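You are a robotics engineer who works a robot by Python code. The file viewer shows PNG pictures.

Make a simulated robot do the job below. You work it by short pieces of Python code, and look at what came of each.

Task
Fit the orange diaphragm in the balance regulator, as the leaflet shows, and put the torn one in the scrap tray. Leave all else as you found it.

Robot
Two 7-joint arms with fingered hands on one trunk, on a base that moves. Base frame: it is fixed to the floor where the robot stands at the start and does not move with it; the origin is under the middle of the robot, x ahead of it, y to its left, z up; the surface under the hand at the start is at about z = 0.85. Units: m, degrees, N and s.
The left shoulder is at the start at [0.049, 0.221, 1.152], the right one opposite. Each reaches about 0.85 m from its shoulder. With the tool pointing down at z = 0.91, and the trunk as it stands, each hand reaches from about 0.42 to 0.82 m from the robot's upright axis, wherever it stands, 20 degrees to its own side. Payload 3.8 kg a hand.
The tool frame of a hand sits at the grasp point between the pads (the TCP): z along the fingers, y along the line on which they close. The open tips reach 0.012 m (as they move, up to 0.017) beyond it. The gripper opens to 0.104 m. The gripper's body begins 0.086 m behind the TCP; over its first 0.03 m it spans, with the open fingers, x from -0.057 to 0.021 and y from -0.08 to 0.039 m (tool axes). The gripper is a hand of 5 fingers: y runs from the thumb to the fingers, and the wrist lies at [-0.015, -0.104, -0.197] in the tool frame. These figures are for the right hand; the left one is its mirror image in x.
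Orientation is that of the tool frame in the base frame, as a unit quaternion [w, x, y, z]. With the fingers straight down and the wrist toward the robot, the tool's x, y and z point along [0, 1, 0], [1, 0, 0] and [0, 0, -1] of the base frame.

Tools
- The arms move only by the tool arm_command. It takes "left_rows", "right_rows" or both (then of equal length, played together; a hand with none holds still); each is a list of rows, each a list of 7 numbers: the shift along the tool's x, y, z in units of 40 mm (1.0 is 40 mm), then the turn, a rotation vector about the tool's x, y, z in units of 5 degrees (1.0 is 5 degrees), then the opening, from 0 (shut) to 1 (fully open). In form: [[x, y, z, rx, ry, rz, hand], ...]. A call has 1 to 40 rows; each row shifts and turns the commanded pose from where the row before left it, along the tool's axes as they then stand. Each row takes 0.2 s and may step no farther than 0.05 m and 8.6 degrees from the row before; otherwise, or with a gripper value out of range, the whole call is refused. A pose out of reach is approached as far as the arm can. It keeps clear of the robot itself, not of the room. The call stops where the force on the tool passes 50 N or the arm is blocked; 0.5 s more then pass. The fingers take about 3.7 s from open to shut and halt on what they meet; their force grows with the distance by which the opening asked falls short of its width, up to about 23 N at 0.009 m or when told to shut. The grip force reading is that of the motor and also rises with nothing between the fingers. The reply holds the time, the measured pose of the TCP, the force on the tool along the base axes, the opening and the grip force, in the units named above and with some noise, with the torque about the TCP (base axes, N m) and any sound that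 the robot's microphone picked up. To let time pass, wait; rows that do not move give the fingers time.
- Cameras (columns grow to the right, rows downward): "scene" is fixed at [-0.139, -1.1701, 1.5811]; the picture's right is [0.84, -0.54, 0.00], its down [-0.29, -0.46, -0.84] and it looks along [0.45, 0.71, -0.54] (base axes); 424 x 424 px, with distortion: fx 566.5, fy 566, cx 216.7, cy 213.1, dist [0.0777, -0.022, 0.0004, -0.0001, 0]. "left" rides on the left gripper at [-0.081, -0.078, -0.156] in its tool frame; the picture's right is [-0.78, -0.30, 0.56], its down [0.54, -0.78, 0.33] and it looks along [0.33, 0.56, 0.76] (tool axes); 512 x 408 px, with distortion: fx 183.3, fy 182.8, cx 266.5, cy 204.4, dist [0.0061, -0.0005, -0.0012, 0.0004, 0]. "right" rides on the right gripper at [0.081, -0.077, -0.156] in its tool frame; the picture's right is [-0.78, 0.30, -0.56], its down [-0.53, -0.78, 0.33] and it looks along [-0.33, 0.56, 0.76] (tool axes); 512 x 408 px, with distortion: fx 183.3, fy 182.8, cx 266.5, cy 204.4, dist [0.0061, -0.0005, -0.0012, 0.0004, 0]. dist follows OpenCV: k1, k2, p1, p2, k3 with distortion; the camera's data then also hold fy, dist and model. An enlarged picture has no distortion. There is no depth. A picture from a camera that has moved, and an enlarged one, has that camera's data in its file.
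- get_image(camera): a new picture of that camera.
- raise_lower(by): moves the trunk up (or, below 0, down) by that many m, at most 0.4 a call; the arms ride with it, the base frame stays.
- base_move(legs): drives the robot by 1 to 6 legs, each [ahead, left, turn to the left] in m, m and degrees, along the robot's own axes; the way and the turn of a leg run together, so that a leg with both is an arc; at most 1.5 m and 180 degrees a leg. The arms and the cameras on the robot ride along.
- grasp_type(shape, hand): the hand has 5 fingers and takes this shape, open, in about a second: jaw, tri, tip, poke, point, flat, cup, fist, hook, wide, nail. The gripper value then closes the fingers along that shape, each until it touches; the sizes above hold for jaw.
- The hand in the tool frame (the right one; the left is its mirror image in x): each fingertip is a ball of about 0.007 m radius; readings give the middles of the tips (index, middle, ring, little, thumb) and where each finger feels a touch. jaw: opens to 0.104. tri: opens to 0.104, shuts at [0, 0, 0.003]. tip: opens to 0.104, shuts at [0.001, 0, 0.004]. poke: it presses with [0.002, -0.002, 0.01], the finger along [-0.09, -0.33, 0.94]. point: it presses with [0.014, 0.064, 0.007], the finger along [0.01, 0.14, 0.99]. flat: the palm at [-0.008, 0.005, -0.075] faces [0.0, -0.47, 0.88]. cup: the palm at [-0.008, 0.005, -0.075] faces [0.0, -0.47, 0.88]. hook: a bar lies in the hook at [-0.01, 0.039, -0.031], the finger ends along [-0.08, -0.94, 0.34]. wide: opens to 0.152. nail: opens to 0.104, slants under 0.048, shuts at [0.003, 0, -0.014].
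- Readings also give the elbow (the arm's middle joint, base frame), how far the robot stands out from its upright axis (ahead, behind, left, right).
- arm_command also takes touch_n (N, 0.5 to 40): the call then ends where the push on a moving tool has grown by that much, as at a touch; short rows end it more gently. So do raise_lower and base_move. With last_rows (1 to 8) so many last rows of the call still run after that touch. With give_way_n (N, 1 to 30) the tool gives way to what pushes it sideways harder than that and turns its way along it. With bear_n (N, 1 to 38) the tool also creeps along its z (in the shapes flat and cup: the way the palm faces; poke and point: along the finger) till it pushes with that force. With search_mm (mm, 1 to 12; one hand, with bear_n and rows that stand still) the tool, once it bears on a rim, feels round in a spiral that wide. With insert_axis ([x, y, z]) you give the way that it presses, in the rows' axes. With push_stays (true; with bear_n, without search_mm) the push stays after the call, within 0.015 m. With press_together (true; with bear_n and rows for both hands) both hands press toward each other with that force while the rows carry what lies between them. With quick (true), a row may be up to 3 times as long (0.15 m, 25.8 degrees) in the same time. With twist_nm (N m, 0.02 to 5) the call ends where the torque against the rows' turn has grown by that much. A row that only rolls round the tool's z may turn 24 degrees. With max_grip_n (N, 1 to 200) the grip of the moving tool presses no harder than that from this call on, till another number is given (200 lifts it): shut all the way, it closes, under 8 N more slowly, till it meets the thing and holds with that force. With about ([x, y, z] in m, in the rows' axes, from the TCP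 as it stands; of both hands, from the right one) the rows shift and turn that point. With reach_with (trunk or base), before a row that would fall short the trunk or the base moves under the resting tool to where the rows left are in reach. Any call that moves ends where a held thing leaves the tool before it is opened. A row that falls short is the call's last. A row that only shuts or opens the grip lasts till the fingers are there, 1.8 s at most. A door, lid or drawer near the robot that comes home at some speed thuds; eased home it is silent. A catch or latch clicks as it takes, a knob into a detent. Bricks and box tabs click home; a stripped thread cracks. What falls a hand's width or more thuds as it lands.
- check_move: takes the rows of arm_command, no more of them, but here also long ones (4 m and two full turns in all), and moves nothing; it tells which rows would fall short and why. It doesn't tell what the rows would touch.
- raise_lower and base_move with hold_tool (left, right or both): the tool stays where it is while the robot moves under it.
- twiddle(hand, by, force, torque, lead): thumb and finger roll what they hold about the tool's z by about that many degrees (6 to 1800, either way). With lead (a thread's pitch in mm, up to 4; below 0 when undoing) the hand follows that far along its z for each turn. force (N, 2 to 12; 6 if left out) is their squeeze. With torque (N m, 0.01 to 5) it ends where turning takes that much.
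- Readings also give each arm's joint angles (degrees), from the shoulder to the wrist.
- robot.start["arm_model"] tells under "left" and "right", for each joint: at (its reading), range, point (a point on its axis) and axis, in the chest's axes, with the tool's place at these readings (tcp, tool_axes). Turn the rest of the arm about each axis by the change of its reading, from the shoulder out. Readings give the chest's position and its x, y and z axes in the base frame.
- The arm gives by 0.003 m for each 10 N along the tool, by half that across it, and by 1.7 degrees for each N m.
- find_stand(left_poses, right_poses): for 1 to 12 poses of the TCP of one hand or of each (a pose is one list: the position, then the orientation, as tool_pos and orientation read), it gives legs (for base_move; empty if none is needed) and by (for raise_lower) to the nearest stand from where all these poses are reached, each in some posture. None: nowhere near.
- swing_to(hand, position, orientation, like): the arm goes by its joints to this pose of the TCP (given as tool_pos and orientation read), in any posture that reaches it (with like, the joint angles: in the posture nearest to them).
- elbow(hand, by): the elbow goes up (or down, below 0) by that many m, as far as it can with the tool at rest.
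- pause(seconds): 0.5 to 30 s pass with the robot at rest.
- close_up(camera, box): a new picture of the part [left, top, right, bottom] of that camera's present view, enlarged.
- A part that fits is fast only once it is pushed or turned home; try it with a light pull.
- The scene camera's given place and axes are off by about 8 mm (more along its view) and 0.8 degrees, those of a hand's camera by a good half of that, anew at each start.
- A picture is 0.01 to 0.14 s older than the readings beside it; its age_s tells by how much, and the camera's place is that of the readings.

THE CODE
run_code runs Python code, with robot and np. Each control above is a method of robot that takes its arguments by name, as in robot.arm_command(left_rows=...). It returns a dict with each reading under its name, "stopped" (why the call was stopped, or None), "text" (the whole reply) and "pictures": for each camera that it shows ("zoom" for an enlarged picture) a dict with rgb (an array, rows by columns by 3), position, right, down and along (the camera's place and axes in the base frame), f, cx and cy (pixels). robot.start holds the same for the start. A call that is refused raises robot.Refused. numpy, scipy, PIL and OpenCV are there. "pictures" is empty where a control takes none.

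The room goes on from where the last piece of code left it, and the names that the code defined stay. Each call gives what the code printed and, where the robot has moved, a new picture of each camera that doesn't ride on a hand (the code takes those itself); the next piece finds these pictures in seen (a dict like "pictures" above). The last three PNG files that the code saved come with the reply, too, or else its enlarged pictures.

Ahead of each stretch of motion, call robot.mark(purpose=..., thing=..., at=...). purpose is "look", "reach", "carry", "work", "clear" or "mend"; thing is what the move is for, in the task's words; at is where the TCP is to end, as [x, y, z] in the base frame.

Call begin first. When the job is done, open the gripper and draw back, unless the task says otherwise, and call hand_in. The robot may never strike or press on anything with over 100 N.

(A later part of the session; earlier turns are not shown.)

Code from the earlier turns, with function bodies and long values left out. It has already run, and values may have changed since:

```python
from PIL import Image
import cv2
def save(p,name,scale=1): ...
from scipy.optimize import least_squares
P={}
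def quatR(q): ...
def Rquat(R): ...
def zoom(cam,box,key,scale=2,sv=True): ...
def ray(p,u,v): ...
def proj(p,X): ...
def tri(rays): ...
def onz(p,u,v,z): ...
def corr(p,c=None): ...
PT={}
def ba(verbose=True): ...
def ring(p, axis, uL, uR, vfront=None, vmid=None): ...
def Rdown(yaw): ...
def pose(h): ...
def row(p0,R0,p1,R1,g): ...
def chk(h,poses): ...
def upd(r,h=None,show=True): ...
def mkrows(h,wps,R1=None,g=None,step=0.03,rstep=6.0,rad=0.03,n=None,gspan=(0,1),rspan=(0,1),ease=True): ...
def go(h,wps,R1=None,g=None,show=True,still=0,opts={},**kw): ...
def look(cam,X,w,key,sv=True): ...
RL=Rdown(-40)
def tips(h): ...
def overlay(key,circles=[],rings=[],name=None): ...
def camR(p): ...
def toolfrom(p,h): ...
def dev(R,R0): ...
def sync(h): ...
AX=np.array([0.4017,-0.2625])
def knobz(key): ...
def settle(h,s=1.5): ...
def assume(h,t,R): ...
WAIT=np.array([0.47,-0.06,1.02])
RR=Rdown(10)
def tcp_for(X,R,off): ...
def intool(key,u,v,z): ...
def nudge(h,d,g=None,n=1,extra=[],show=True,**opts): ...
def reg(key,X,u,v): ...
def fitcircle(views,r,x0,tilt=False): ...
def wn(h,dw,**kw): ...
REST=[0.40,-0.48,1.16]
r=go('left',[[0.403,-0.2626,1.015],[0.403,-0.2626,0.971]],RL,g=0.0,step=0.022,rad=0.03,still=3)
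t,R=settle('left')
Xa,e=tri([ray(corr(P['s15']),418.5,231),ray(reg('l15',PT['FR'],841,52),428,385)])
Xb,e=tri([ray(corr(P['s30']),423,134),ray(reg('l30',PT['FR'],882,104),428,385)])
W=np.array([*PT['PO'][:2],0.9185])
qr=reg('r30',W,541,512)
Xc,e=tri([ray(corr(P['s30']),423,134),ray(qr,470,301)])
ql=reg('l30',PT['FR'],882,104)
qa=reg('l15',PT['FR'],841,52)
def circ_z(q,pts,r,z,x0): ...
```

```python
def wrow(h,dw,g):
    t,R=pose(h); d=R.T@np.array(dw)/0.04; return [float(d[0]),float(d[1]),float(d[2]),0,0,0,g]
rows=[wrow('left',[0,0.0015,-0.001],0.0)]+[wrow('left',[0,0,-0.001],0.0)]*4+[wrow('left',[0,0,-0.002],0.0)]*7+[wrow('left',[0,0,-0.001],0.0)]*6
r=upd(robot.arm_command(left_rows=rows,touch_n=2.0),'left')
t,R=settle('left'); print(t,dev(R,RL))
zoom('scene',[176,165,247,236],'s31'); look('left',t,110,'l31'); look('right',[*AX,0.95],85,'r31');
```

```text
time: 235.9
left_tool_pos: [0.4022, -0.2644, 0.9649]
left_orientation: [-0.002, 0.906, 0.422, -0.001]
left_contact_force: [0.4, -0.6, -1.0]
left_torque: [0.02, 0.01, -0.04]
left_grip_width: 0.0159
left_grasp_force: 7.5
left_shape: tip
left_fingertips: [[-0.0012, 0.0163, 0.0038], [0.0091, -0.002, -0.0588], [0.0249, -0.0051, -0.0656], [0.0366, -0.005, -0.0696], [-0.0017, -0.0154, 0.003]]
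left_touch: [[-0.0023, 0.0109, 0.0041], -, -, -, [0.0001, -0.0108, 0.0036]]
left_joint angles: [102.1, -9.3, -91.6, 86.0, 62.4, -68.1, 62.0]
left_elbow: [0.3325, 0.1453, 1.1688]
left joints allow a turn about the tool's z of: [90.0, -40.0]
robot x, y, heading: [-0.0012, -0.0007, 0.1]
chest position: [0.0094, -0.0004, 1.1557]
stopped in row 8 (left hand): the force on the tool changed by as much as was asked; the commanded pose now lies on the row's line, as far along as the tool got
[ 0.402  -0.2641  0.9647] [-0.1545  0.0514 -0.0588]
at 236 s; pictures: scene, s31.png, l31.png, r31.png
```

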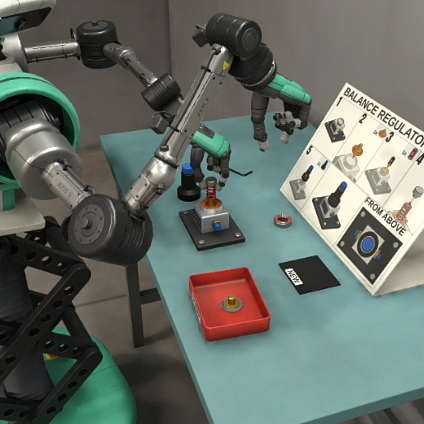

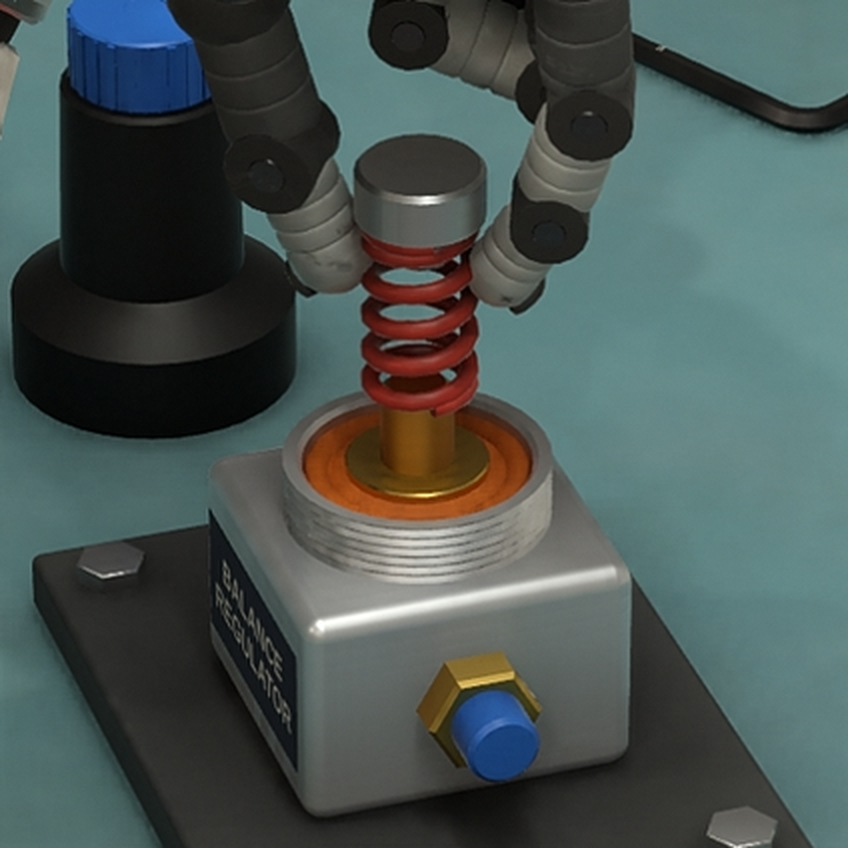

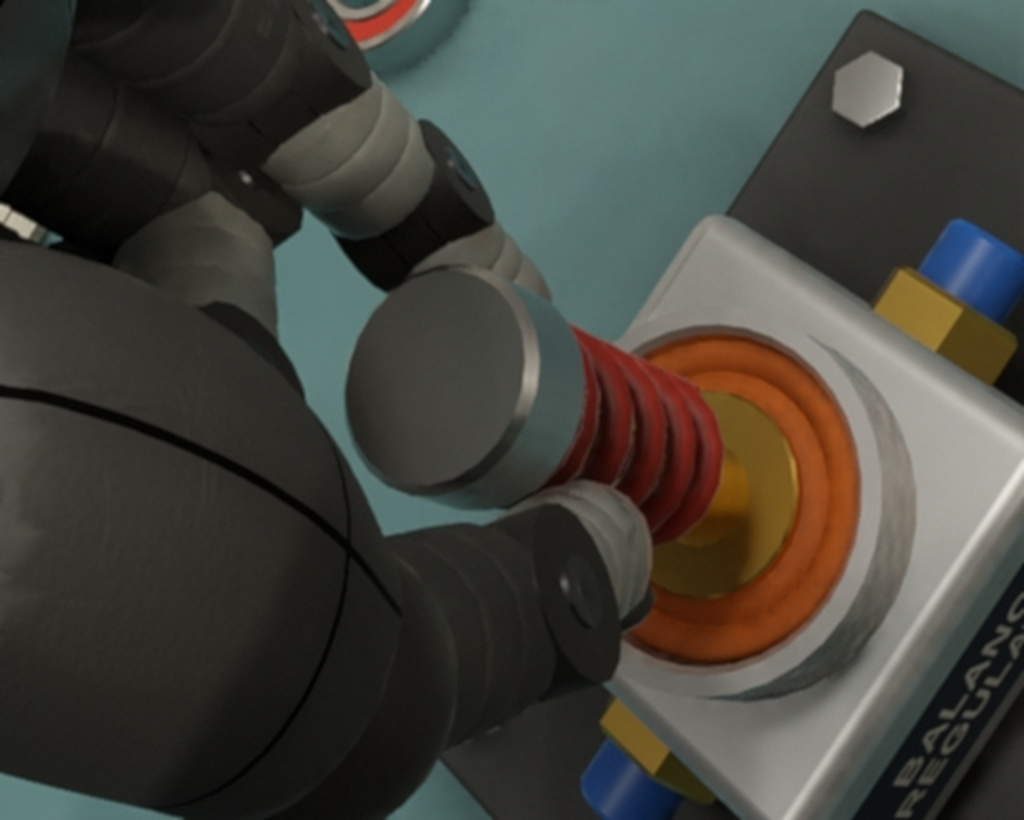

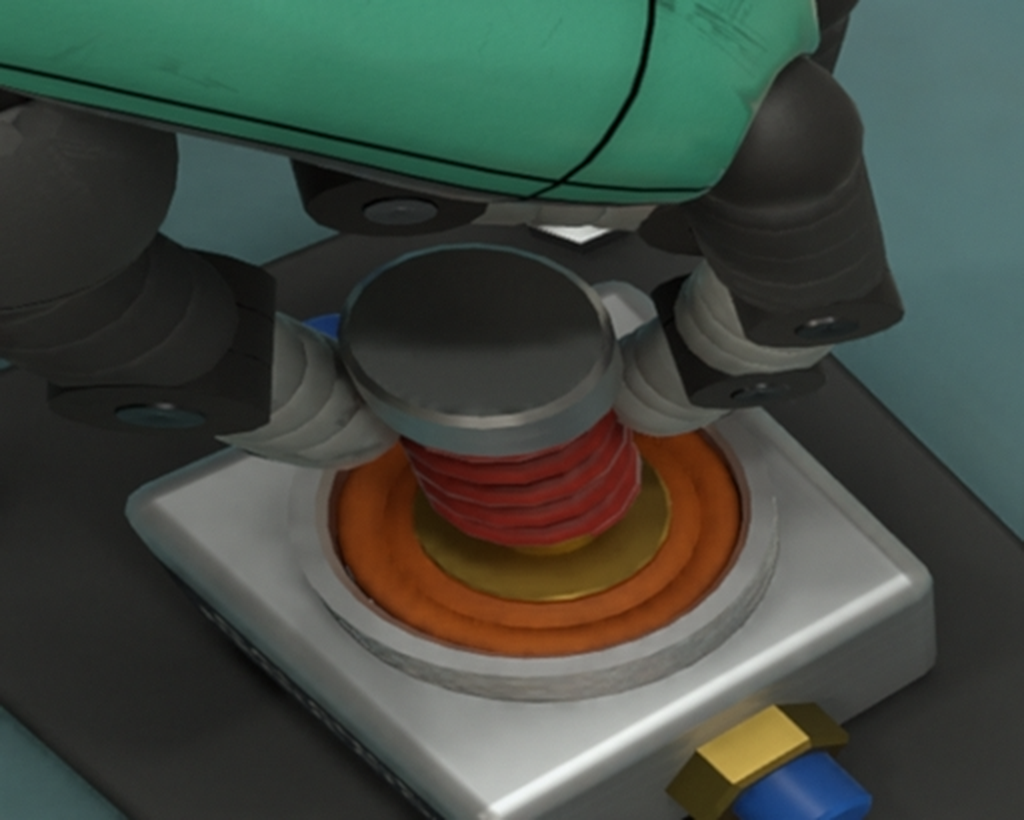

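```python
ql=reg('l31',PT['FR'],868,89)
Xb,e=tri([ray(corr(P['s31']),421,165),ray(ql,434,379)]); print(Xb,e,Xb-Xa)
qr=reg('r31',W,541,512); Xc,e=tri([ray(corr(P['s31']),421,165),ray(qr,477,331)]); print(Xc,e,Xc-W)
qr0=reg('r12',W,516,471); Xd,e=tri([ray(corr(P['s12']),417,173),ray(qr0,478,340)]); print('orig',Xd-W)
print('washer now',circ_z(ql,[(715,391),(770,418),(797,480),(768,562),(705,597),(665,588)],0.0133,0.9185,W))
print('spring end now',onz(ql,722,460,0.921+Xb[2]-Xa[2]),'then',onz(qa,722,460,0.921))
dz=Xb[2]-Xa[2]
print('scene spring end',onz(corr(P['s31']),420,413,0.9185+dz)-onz(corr(P['s15']),417,478,0.9185), onz(corr(P['s31']),436,417,0.9185+dz)-onz(corr(P['s15']),431,480,0.9185))
print('scene post',onz(corr(P['s29']),418,323,0.935)-onz(corr(P['s18']),412,444,0.935))
a=np.concatenate([cv2.resize(P[k]['rgb'][85:265,150:270],None,fx=4,fy=4,interpolation=cv2.INTER_CUBIC) for k in ['s15','s31']],1); Image.fromarray(a).save('cmp.png')
```

```text
[ 0.4009 -0.2645  0.981 ] [0.0002, 0.0002] [-0.0009 -0.0024  0.0152]
[ 0.4004 -0.2659  0.9821] [0.0001, 0.0001] [-0.0005 -0.0025  0.0636]
orig [0.0005 0.0006 0.0477]
washer now (array([ 0.4007, -0.2625]), np.float64(0.19489043329075884))
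spring end now [ 0.3904 -0.2679  0.9362] then [ 0.3912 -0.2664  0.921 ]
scene spring end [-0.0004 -0.0018  0.0152] [-0.0005 -0.0026  0.0152]
scene post [-0.     -0.0007  0.    ]
at 236 s; pictures: cmp.png
```

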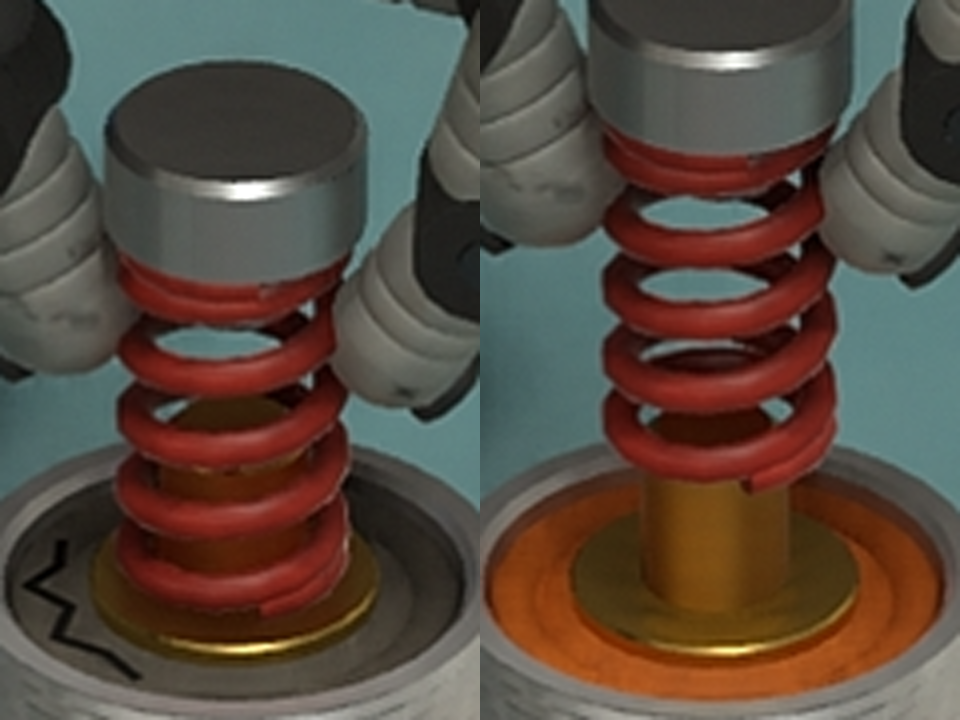

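```python
rows=[wrow('left',[0.0003,0.0008,0.0005],0.0),wrow('left',[0.0004,0.0009,0.0],0.0)]+[[0,0,0,0,0,0,0.0]]*3
r=upd(robot.arm_command(left_rows=rows),show=False); print(r['left_tool_pos'],r['left_mean force'])
t,R=settle('left'); print(t,dev(R,RL))
zoom('scene',[176,165,247,236],'s32'); look('left',t,110,'l32'); look('right',[*AX,0.95],85,'r32');
```

```text
[0.4031, -0.2616, 0.9649] [0.15, 0.11, -0.69]
[ 0.4029 -0.262   0.9641] [-0.0525  0.1484 -0.1345]
at 237 s; pictures: scene, s32.png, l32.png, r32.png
```

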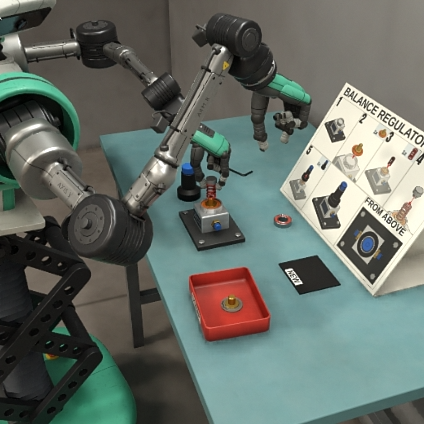

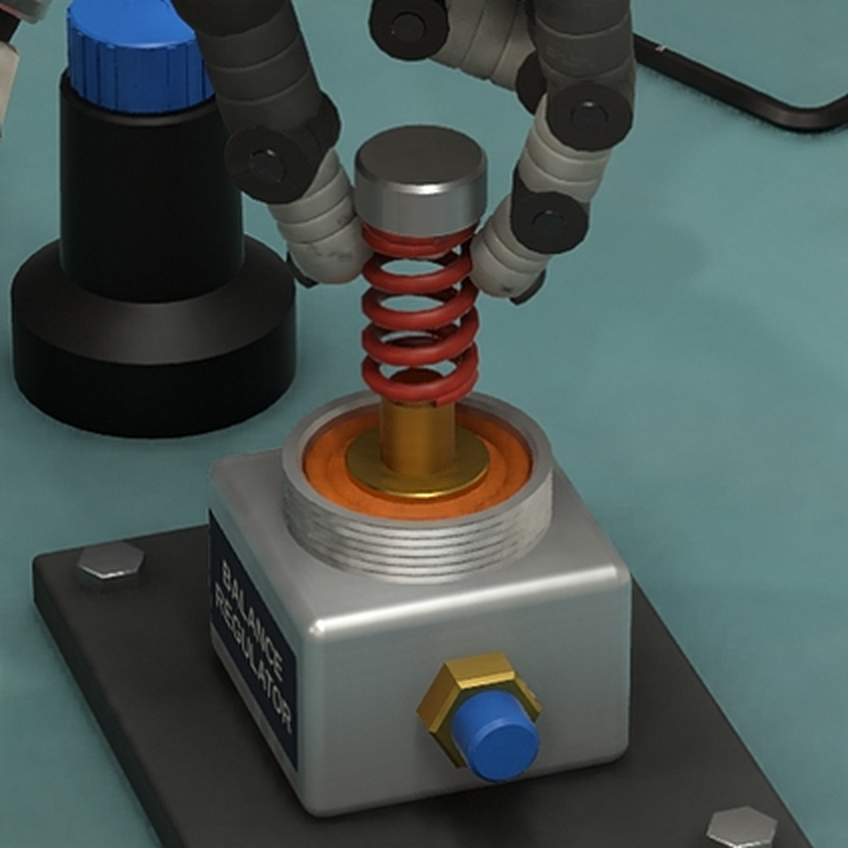

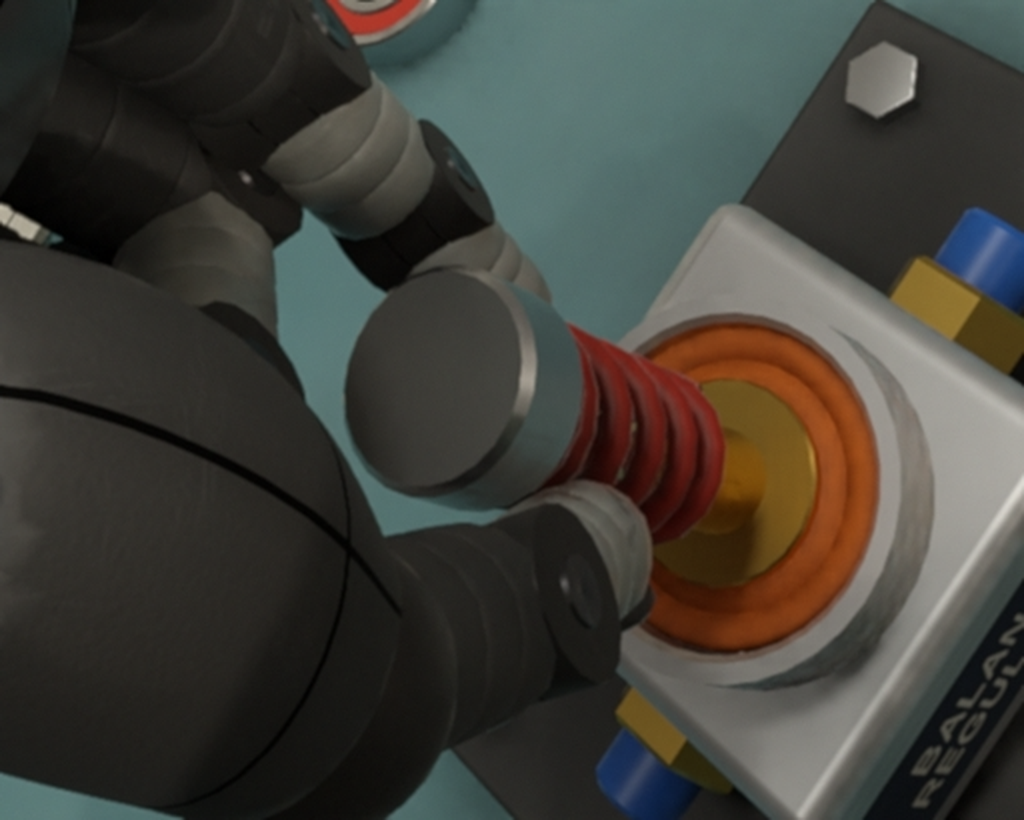

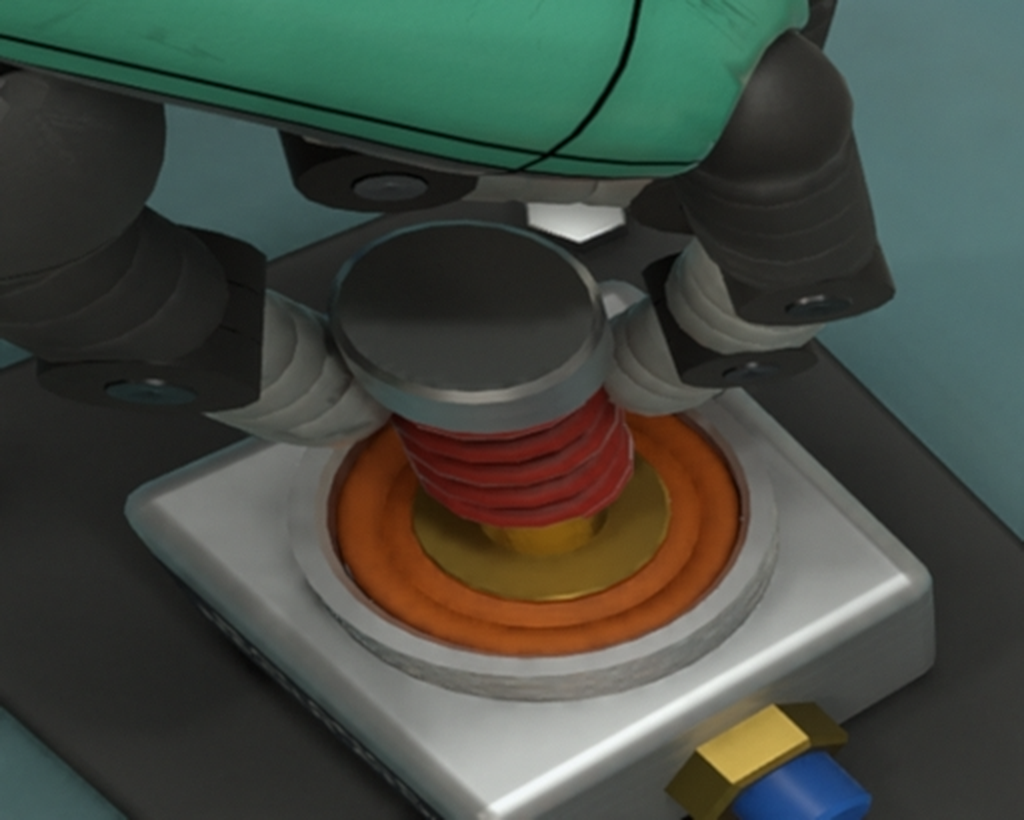

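```python
ql=reg('l32',PT['FR'],882,80)
Xb,e=tri([ray(corr(P['s32']),421,155.5),ray(ql,433,379)]); print(Xb,e,Xb-Xa)
qr=reg('r32',W,541,512); Xc,e=tri([ray(corr(P['s32']),421,155.5),ray(qr,467,307)]); print(Xc,e,Xc-W)
off=((Xb-Xa)[:2]-[0,-0.0004]+(Xc-W)[:2])/2; print(off)
if np.linalg.norm(off)<0.0009:
    rows=[wrow('left',[-off[0],-off[1],-0.001],0.0)]+[wrow('left',[0,0,-0.001],0.0)]*3+[wrow('left',[0,0,-0.002],0.0)]*5+[wrow('left',[0,0,-0.001],0.0)]*5
    r=upd(robot.arm_command(left_rows=rows,touch_n=2.5),'left')
    t,R=settle('left'); print(t,dev(R,RL))
    zoom('scene',[176,165,247,236],'s33'); look('left',t,110,'l33');
```

```text
[ 0.4023 -0.2626  0.9818] [0.0, 0.0] [ 0.0005 -0.0004  0.016 ]
[ 0.402  -0.2633  0.9822] [0.0001, 0.0001] [0.0011 0.0002 0.0637]
[0.0008 0.0001]
time: 240.5
left_tool_pos: [0.4007, -0.2596, 0.9477]
left_orientation: [0.0, 0.907, 0.422, -0.001]
left_contact_force: [-0.7, 0.2, 1.0]
left_torque: [0.0, 0.0, -0.03]
left_grip_width: 0.0158
left_grasp_force: 7.0
left_shape: tip
left_fingertips: [[-0.0012, 0.0163, 0.0038], [0.0091, -0.002, -0.0588], [0.0249, -0.0051, -0.0656], [0.0366, -0.005, -0.0696], [-0.0004, -0.0157, 0.0029]]
left_touch: [[-0.0013, 0.0104, 0.0032], -, -, -, [0.001, -0.01, 0.0037]]
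left_joint angles: [100.6, -8.9, -92.9, 86.6, 60.6, -67.2, 62.8]
left_elbow: [0.3334, 0.1471, 1.1648]
left joints allow a turn about the tool's z of: [90.0, -40.0]
robot x, y, heading: [-0.0012, -0.0007, 0.1]
chest position: [0.0095, -0.0003, 1.1557]
stopped in row 14 (left hand): the force on the tool changed by as much as was asked; the commanded pose now lies on the row's line, as far along as the tool got
[ 0.4018 -0.2608  0.9497] [-0.1205  0.0788 -0.1312]
at 240 s; pictures: scene, s33.png, l33.png
```

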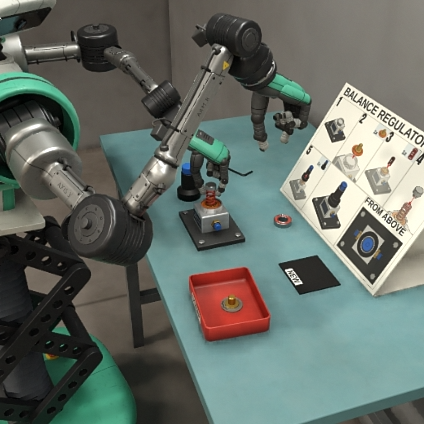

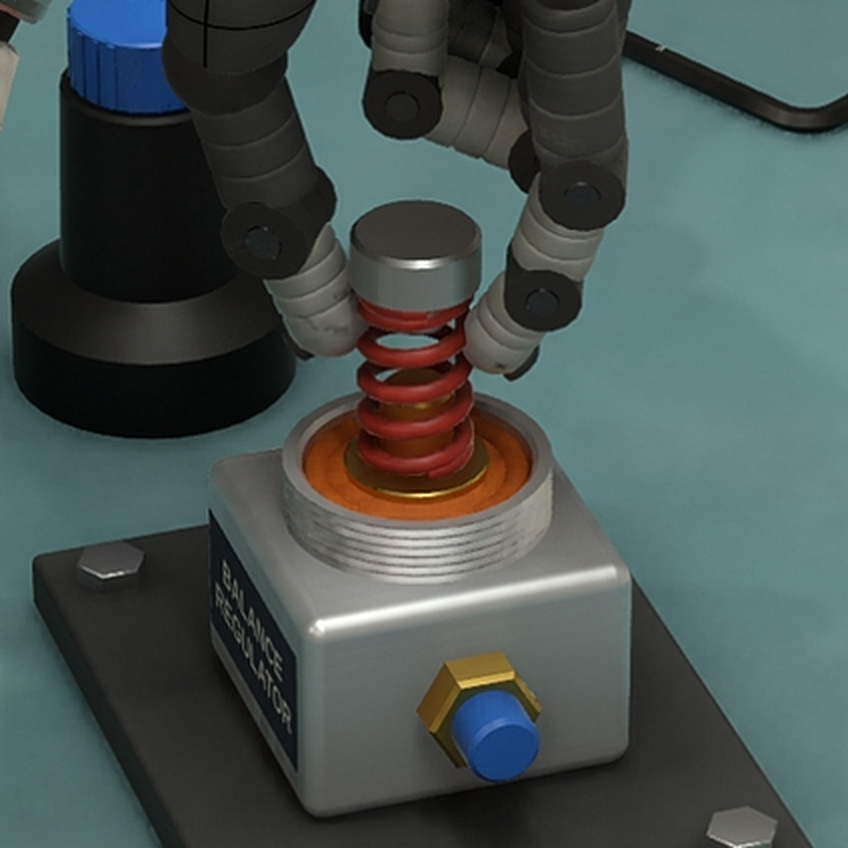

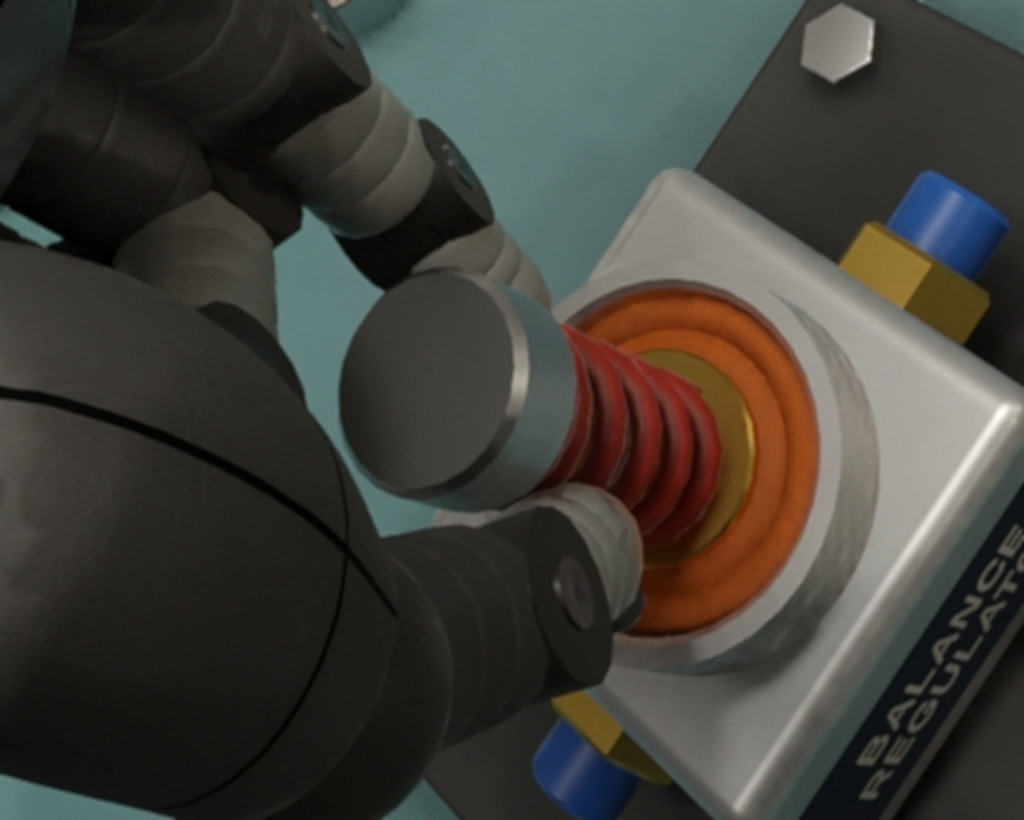

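```python
robot.mark(purpose='clear',thing='spring with its button',at=[0.402,-0.2617,1.0])
r=nudge('left',[0,0,0],g=0.36,show=False); print(r['left_grip_width'],r['left_grasp_force'],r.get('left_touch'))
BG=np.array([0.4294,-0.1102])
if r['left_grip_width']>0.032:
    robot.mark(purpose='reach',thing='bonnet of the balance regulator',at=[0.4294,-0.1102,0.9135])
    assume('left',[0.402,-0.2614,0.949],RL)
    r=go('left',[[0.402,-0.2614,1.015],[*BG,1.005],[*BG,0.952]],RL,g=0.50,step=0.025,rad=0.03,gspan=(0.05,0.6),still=2)
    t,R=settle('left'); print(t,dev(R,RL))
    zoom('scene',[166,140,256,230],'s34'); look('left',[*BG,0.91],150,'l34'); look('right',[*AX,0.95],85,'r34');
```

```text
0.0367 0.0 None
time: 245.3
left_tool_pos: [0.4275, -0.109, 0.9528]
left_orientation: [0.0, 0.907, 0.422, -0.001]
left_contact_force: [0.7, 0.8, 0.6]
left_mean force: [0.01, 0.31, -0.11]
left_torque: [-0.02, -0.01, 0.01]
left_grip_width: 0.0512
left_grasp_force: 0.1
left_shape: tip
left_fingertips: [[-0.0001, 0.0329, 0.0043], [0.009, -0.0044, -0.0469], [0.0252, -0.0066, -0.0543], [0.0376, -0.008, -0.0624], [-0.0001, -0.034, 0.0034]]
left_joint angles: [98.6, 20.9, -90.7, 111.8, 60.2, -67.0, 57.3]
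left_elbow: [0.3313, 0.2988, 1.1542]
left joints allow a turn about the tool's z of: [170.0, -140.0]
robot x, y, heading: [-0.0012, -0.0007, 0.1]
chest position: [0.0095, -0.0002, 1.1559]
[ 0.4271 -0.1091  0.9526] [-0.0442  0.1293 -0.1181]
at 245 s; pictures: scene, s34.png, l34.png, r34.png
```

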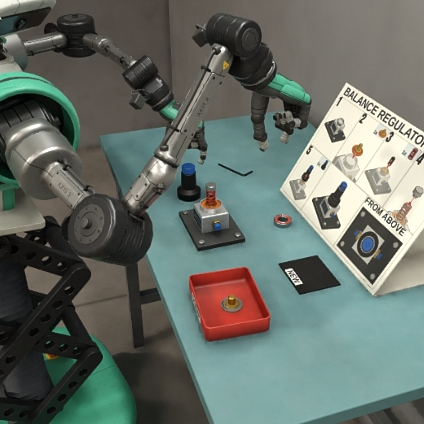

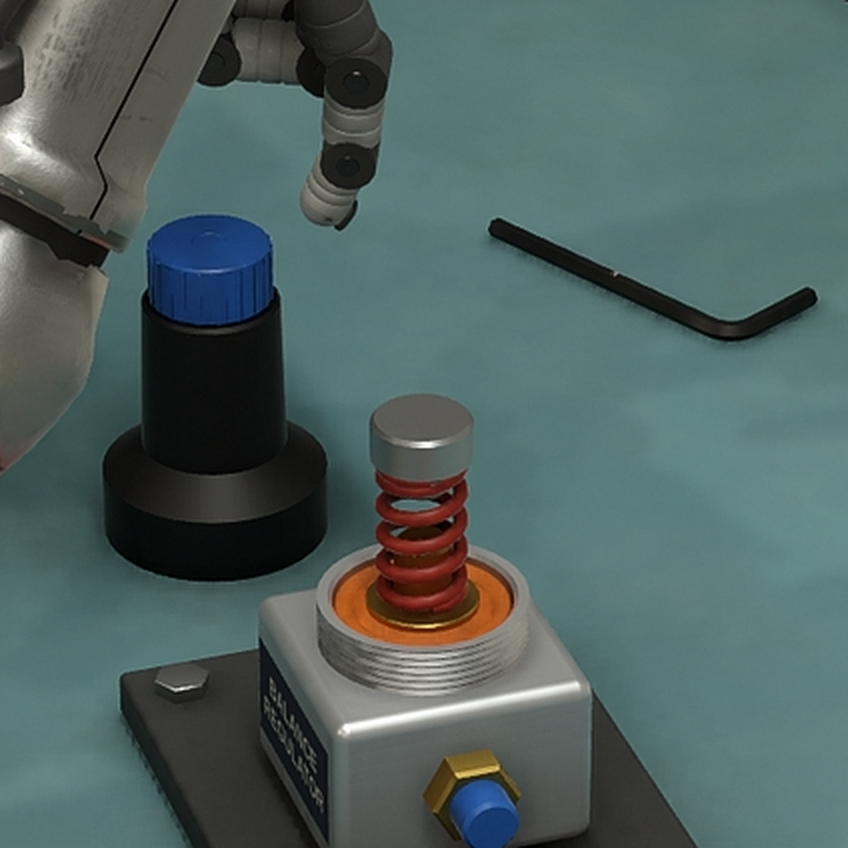

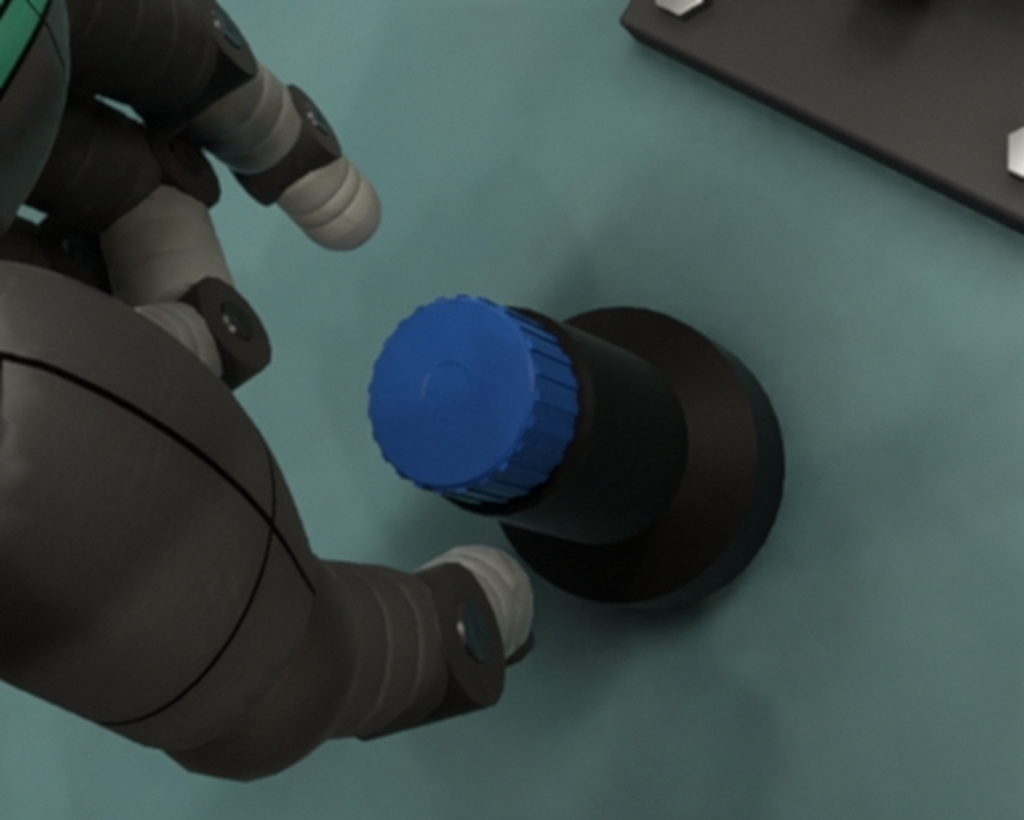

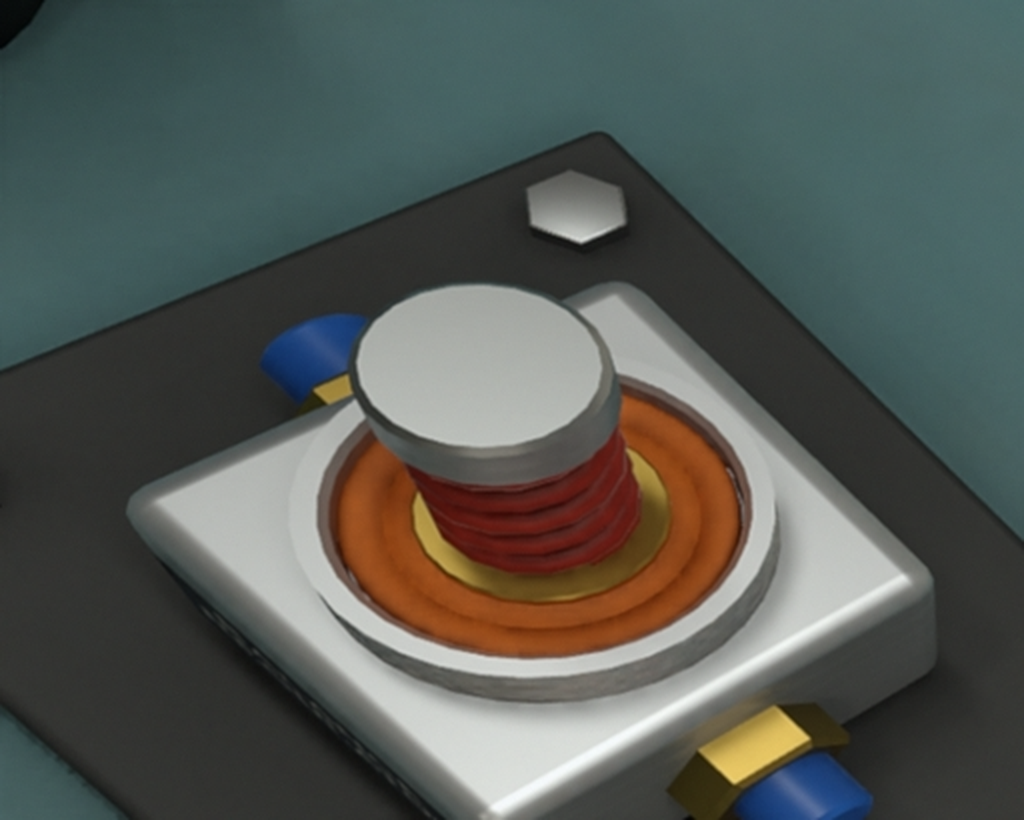

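```python
X,e=tri([ray(corr(P['s34']),210,240),ray(corr(P['l34']),447,390)]); print(X,e)
ref=intool('l11',394,382,0.934)[1]; now=intool('l34',447,390,0.934)[1]; print(ref,now)
d=now-ref; d[2]=t[2]-0.9135
r=go('left',[t+R@[d[0],d[1],0.012],t+R@d],RL,g=0.45,step=0.012,still=2)
t,R=settle('left'); print(t,dev(R,RL))
look('left',[*BG,0.90],150,'l35'); look('scene',[*BG,0.89],80,'s35');
```

```text
[ 0.4291 -0.1097  0.9339] [0.0004, 0.0004]
[-0.0004 -0.0019 -0.02  ] [0.0005 0.0014 0.0186]
time: 247.0
left_tool_pos: [0.4324, -0.1104, 0.9131]
left_orientation: [0.0, 0.907, 0.422, -0.001]
left_contact_force: [0.0, -0.2, 0.5]
left_mean force: [0.08, -0.35, 0.15]
left_torque: [-0.02, 0.0, 0.0]
left_grip_width: 0.0462
left_grasp_force: 0.1
left_shape: tip
left_fingertips: [[-0.0005, 0.0297, 0.0042], [0.009, -0.0044, -0.0469], [0.0252, -0.0066, -0.0543], [0.0376, -0.008, -0.0624], [0.001, -0.0311, 0.0025]]
left_joint angles: [95.6, 20.5, -94.5, 110.4, 55.3, -63.6, 58.6]
left_elbow: [0.3346, 0.2973, 1.1362]
left joints allow a turn about the tool's z of: [160.0, -140.0]
robot x, y, heading: [-0.0012, -0.0007, 0.1]
chest position: [0.0095, -0.0003, 1.1556]
[ 0.4313 -0.1112  0.9137] [-0.0969  0.1006 -0.1615]
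at 247 s; pictures: scene, l35.png, s35.png
```

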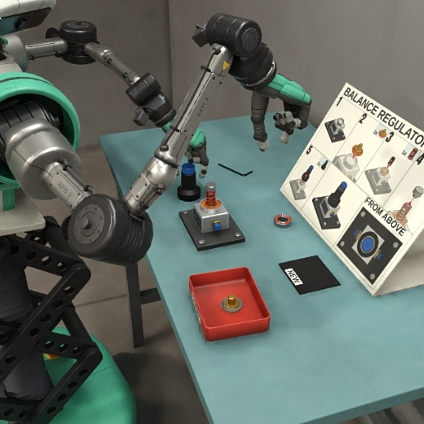

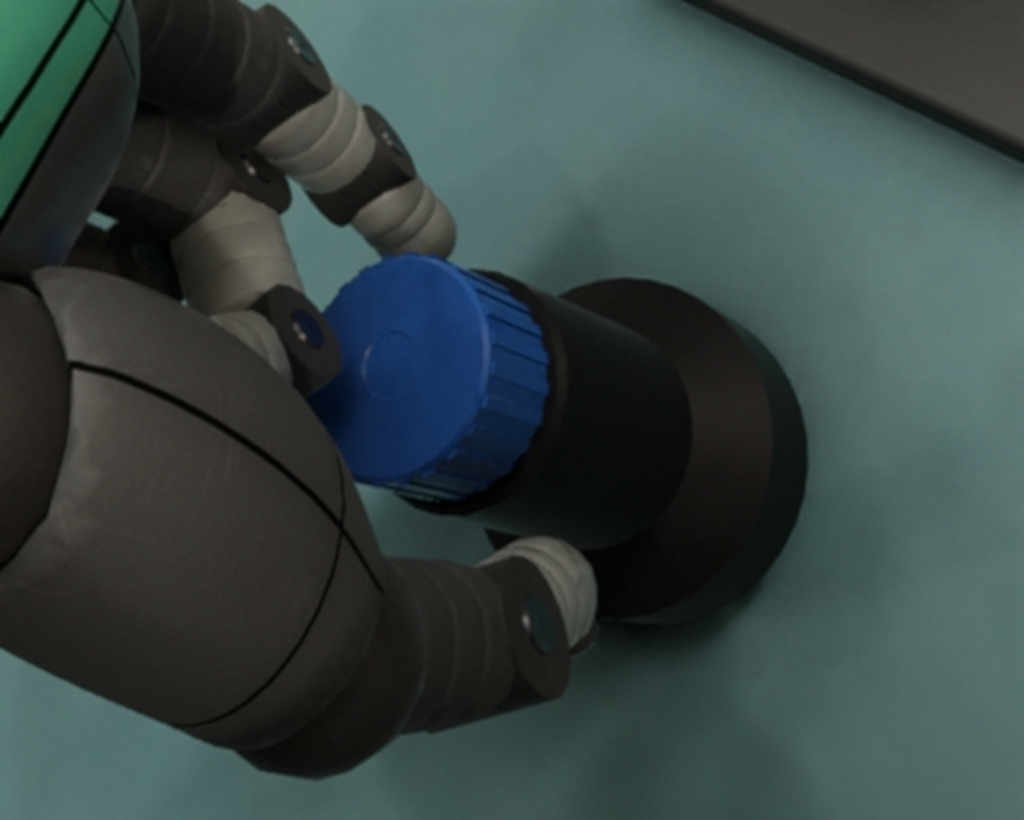

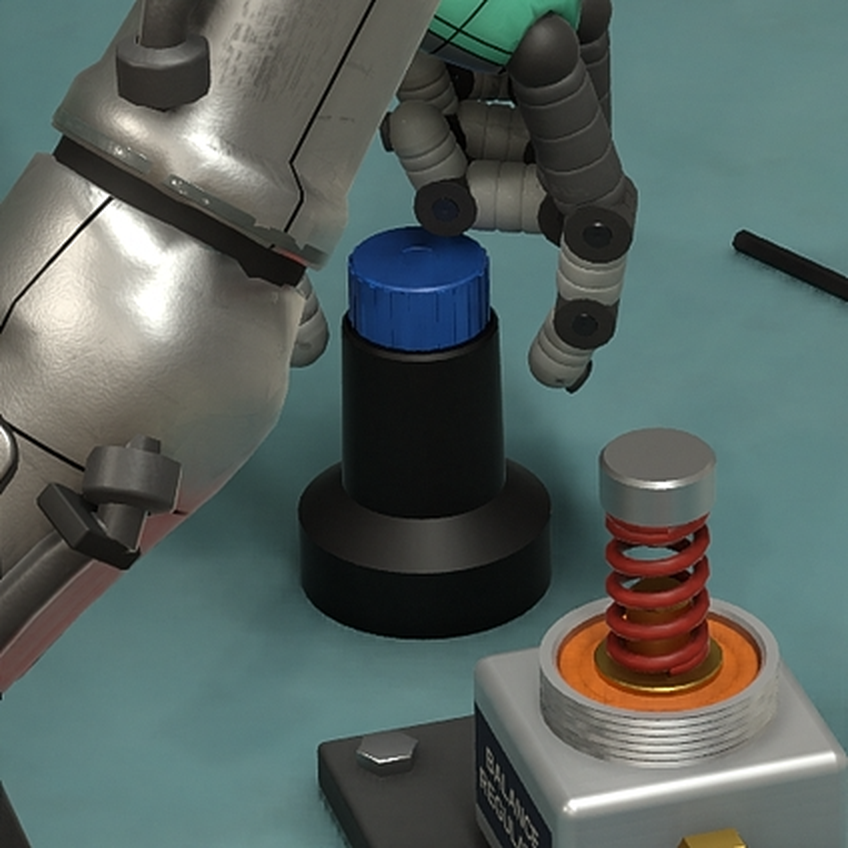

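```python
now=intool('l35',389,365,0.934)[1]; print(now)
r=nudge('left',[0,-0.001,0],g=0.41,extra=[[0,0,0,0,0,0,0.0]]*2,max_grip_n=12)
t,R=settle('left'); print(t,dev(R,RL))
zoom('left',[195,165,345,285],'l36',sv=False)
if 0.028<r['left_grip_width']<0.038 and r['left_grasp_force']>8:
    AXB=np.array([0.4028,-0.2632])
    robot.mark(purpose='carry',thing='bonnet of the balance regulator',at=[0.4028,-0.2632,0.976])
    assume('left',[0.4308,-0.1104,0.9135],R)
    r=go('left',[[0.4308,-0.1104,1.055],[*AXB,1.06],[*AXB,1.035]],RL,g=0.0,step=0.022,rad=0.05,still=3)
    t,R=settle('left'); print(t,dev(R,RL))
    zoom('scene',[162,130,262,230],'s37'); zoom('left',[195,165,345,285],'l37'); look('right',[*AX,0.97],130,'r37');
```

```text
[-0.0008 -0.0021 -0.0203]
time: 248.7
left_tool_pos: [0.4324, -0.1111, 0.9149]
left_orientation: [0.001, 0.907, 0.422, 0.0]
left_contact_force: [-0.9, 1.1, 0.0]
left_mean force: [-0.28, 0.34, 0.0]
left_torque: [0.02, -0.05, 0.0]
left_grip_width: 0.0304
left_grasp_force: 8.9
left_shape: tip
left_fingertips: [[-0.0002, 0.0231, 0.0041], [0.0082, -0.0036, -0.0539], [0.0242, -0.0073, -0.0612], [0.0367, -0.0086, -0.067], [0.0007, -0.023, 0.0027]]
left_touch: [[-0.0007, 0.0172, 0.0039], -, -, -, [-0.0013, -0.0184, 0.0034]]
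left_joint angles: [95.6, 20.5, -94.4, 110.4, 55.3, -63.6, 58.6]
left_elbow: [0.333, 0.2958, 1.1372]
left joints allow a turn about the tool's z of: [170.0, -140.0]
robot x, y, heading: [-0.0012, -0.0007, 0.1]
chest position: [0.0095, -0.0002, 1.1556]
[ 0.4309 -0.1108  0.9133] [-0.173   0.052  -0.0988]
time: 252.6
left_tool_pos: [0.4051, -0.2641, 1.0344]
left_orientation: [-0.002, 0.905, 0.426, 0.004]
left_contact_force: [-0.5, 0.5, -1.1]
left_mean force: [-0.27, 0.17, -0.73]
left_torque: [-0.02, -0.01, -0.02]
left_grip_width: 0.0301
left_grasp_force: 12.0
left_shape: tip
left_fingertips: [[-0.0002, 0.0221, 0.0039], [0.0084, -0.0033, -0.0583], [0.0251, -0.0036, -0.0651], [0.0368, -0.0045, -0.0715], [0.0007, -0.023, 0.0027]]
left_touch: [[-0.0007, 0.0185, 0.0036], -, -, -, [-0.0009, -0.0183, 0.0029]]
left_joint angles: [111.6, -9.8, -88.1, 83.3, 72.3, -70.5, 59.0]
left_elbow: [0.3269, 0.1414, 1.2214]
left joints allow a turn about the tool's z of: [90.0, -40.0]
robot x, y, heading: [-0.0012, -0.0007, 0.1]
chest position: [0.0097, -0.0004, 1.1553]
[ 0.4049 -0.2646  1.0347] [ 0.2455 -0.2499  0.4263]
at 253 s; pictures: scene, s37.png, l37.png, r37.png
```

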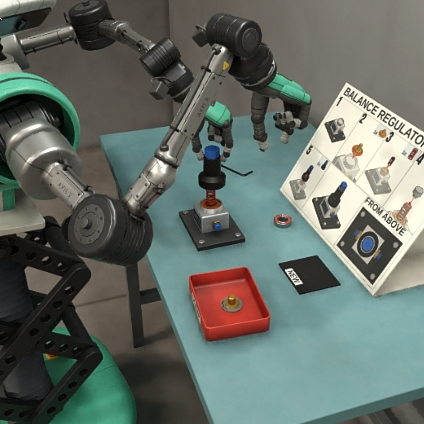

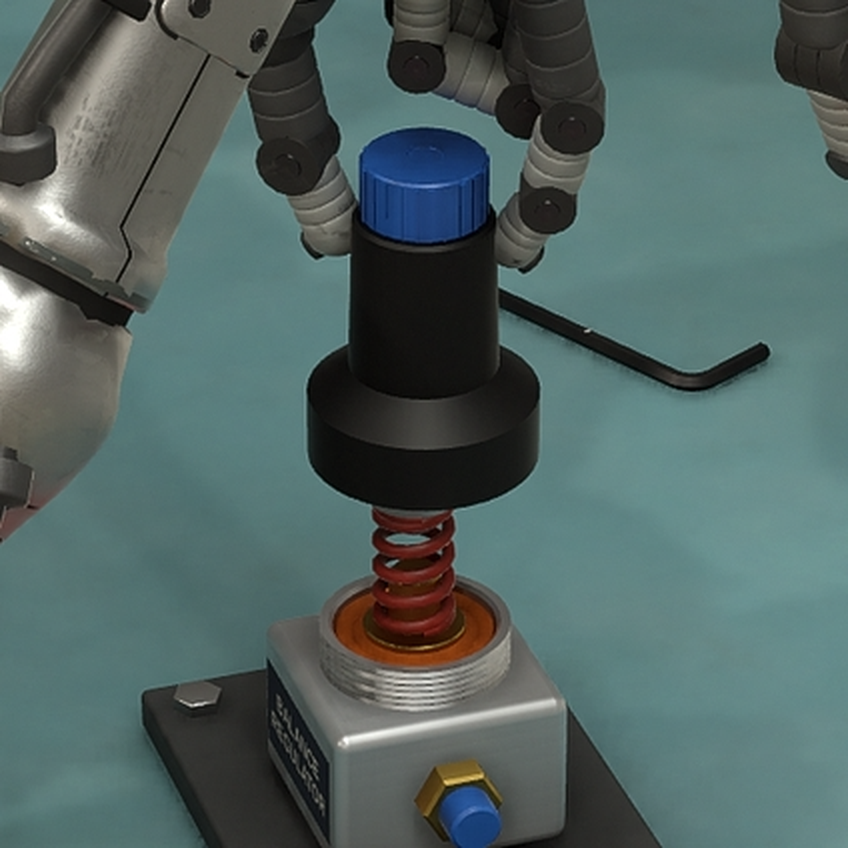

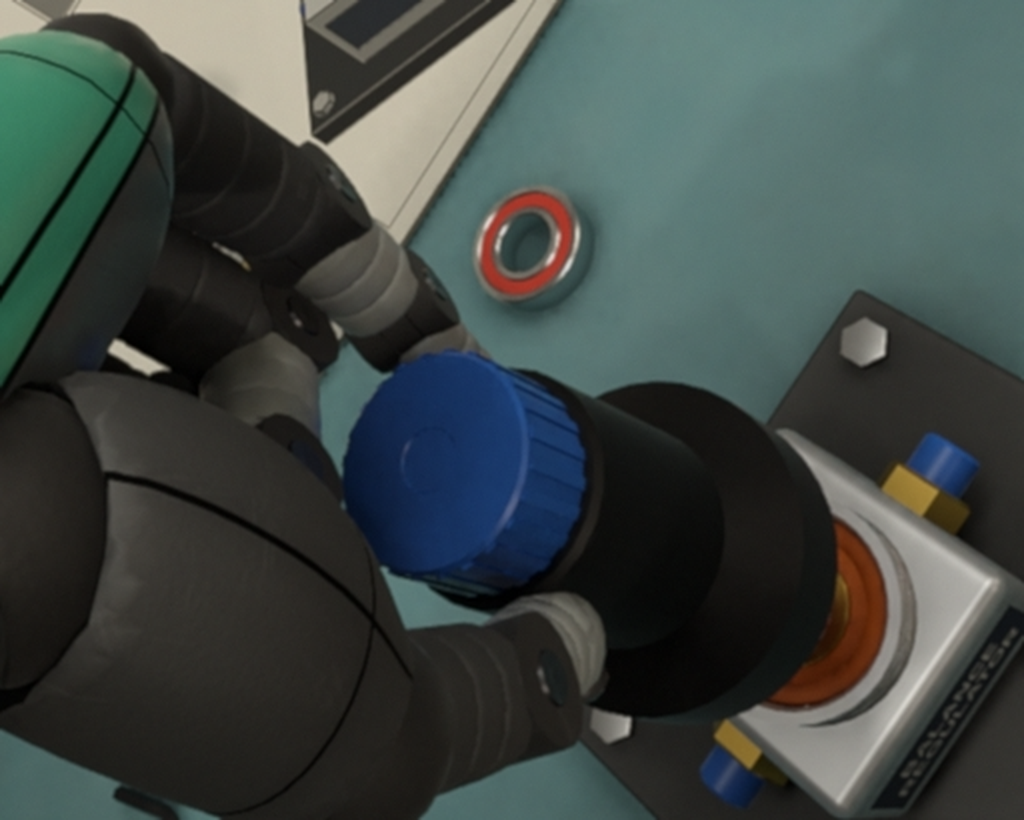

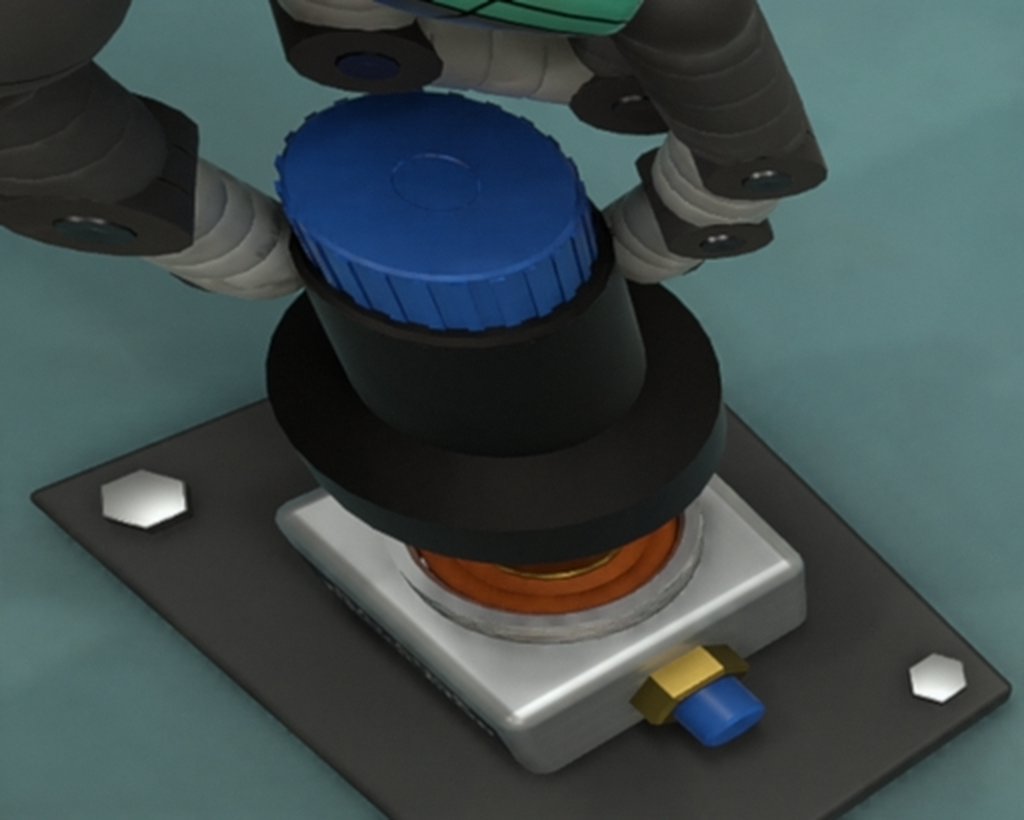

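```python
def regn(key,pairs):
    q=corr(P[key]); A=np.zeros((3,3)); b=np.zeros(3)
    for X,u,v in pairs:
        o,d=ray(q,u,v); M=np.eye(3)-np.outer(d,d); A+=M; b+=M@(X-o)
    q['position']=q['position']+np.linalg.solve(A+0.05*np.eye(3),b); return q
qs=corr(P['s37']); ql=regn('l37',[(PT['FR'],864,342),(PT['B'],527,243)]); qr=regn('r37',[(PT['NL'],144,498),(PT['FR'],938,677)])
print('knob',tri([ray(qs,425,156),ray(ql,431,460),ray(qr,436,182)]),'ref',PT['K'])
print('skirt bot',fitcircle([(qs,[(309,450),(539,450),(424,512),(350,497),(500,496)]),(ql,[(837,560),(810,655),(760,705)]),(qr,[(520,562),(400,540),(650,535),(715,472)])],0.0295,np.array([0.402,-0.263,0.97])))
qs0=corr(P['s0']); ql0=regn('l6',[(PT['FR'],750,160)]); qr0=corr(P['r0'])
print('skirt ref',fitcircle([(qs0,[(286,410),(541,410),(413,478)]),(ql0,[(808,455),(785,545),(730,605)]),(qr0,[(555,485),(450,460),(660,455),(708,405)])],0.0295,np.array([0.402,-0.263,0.91])))
```

```text
knob (array([ 0.4019, -0.2662,  1.0539]), [0.0006, 0.0007, 0.0002]) ref [ 0.4016 -0.2624  0.9904]
skirt bot (array([ 0.4025, -0.2648,  0.9697]), np.float64(0.7006964084908807))
skirt ref (array([ 0.4015, -0.2627,  0.9072]), np.float64(0.27315178519446426))
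at 253 s; pictures: none, as the robot has not moved
```

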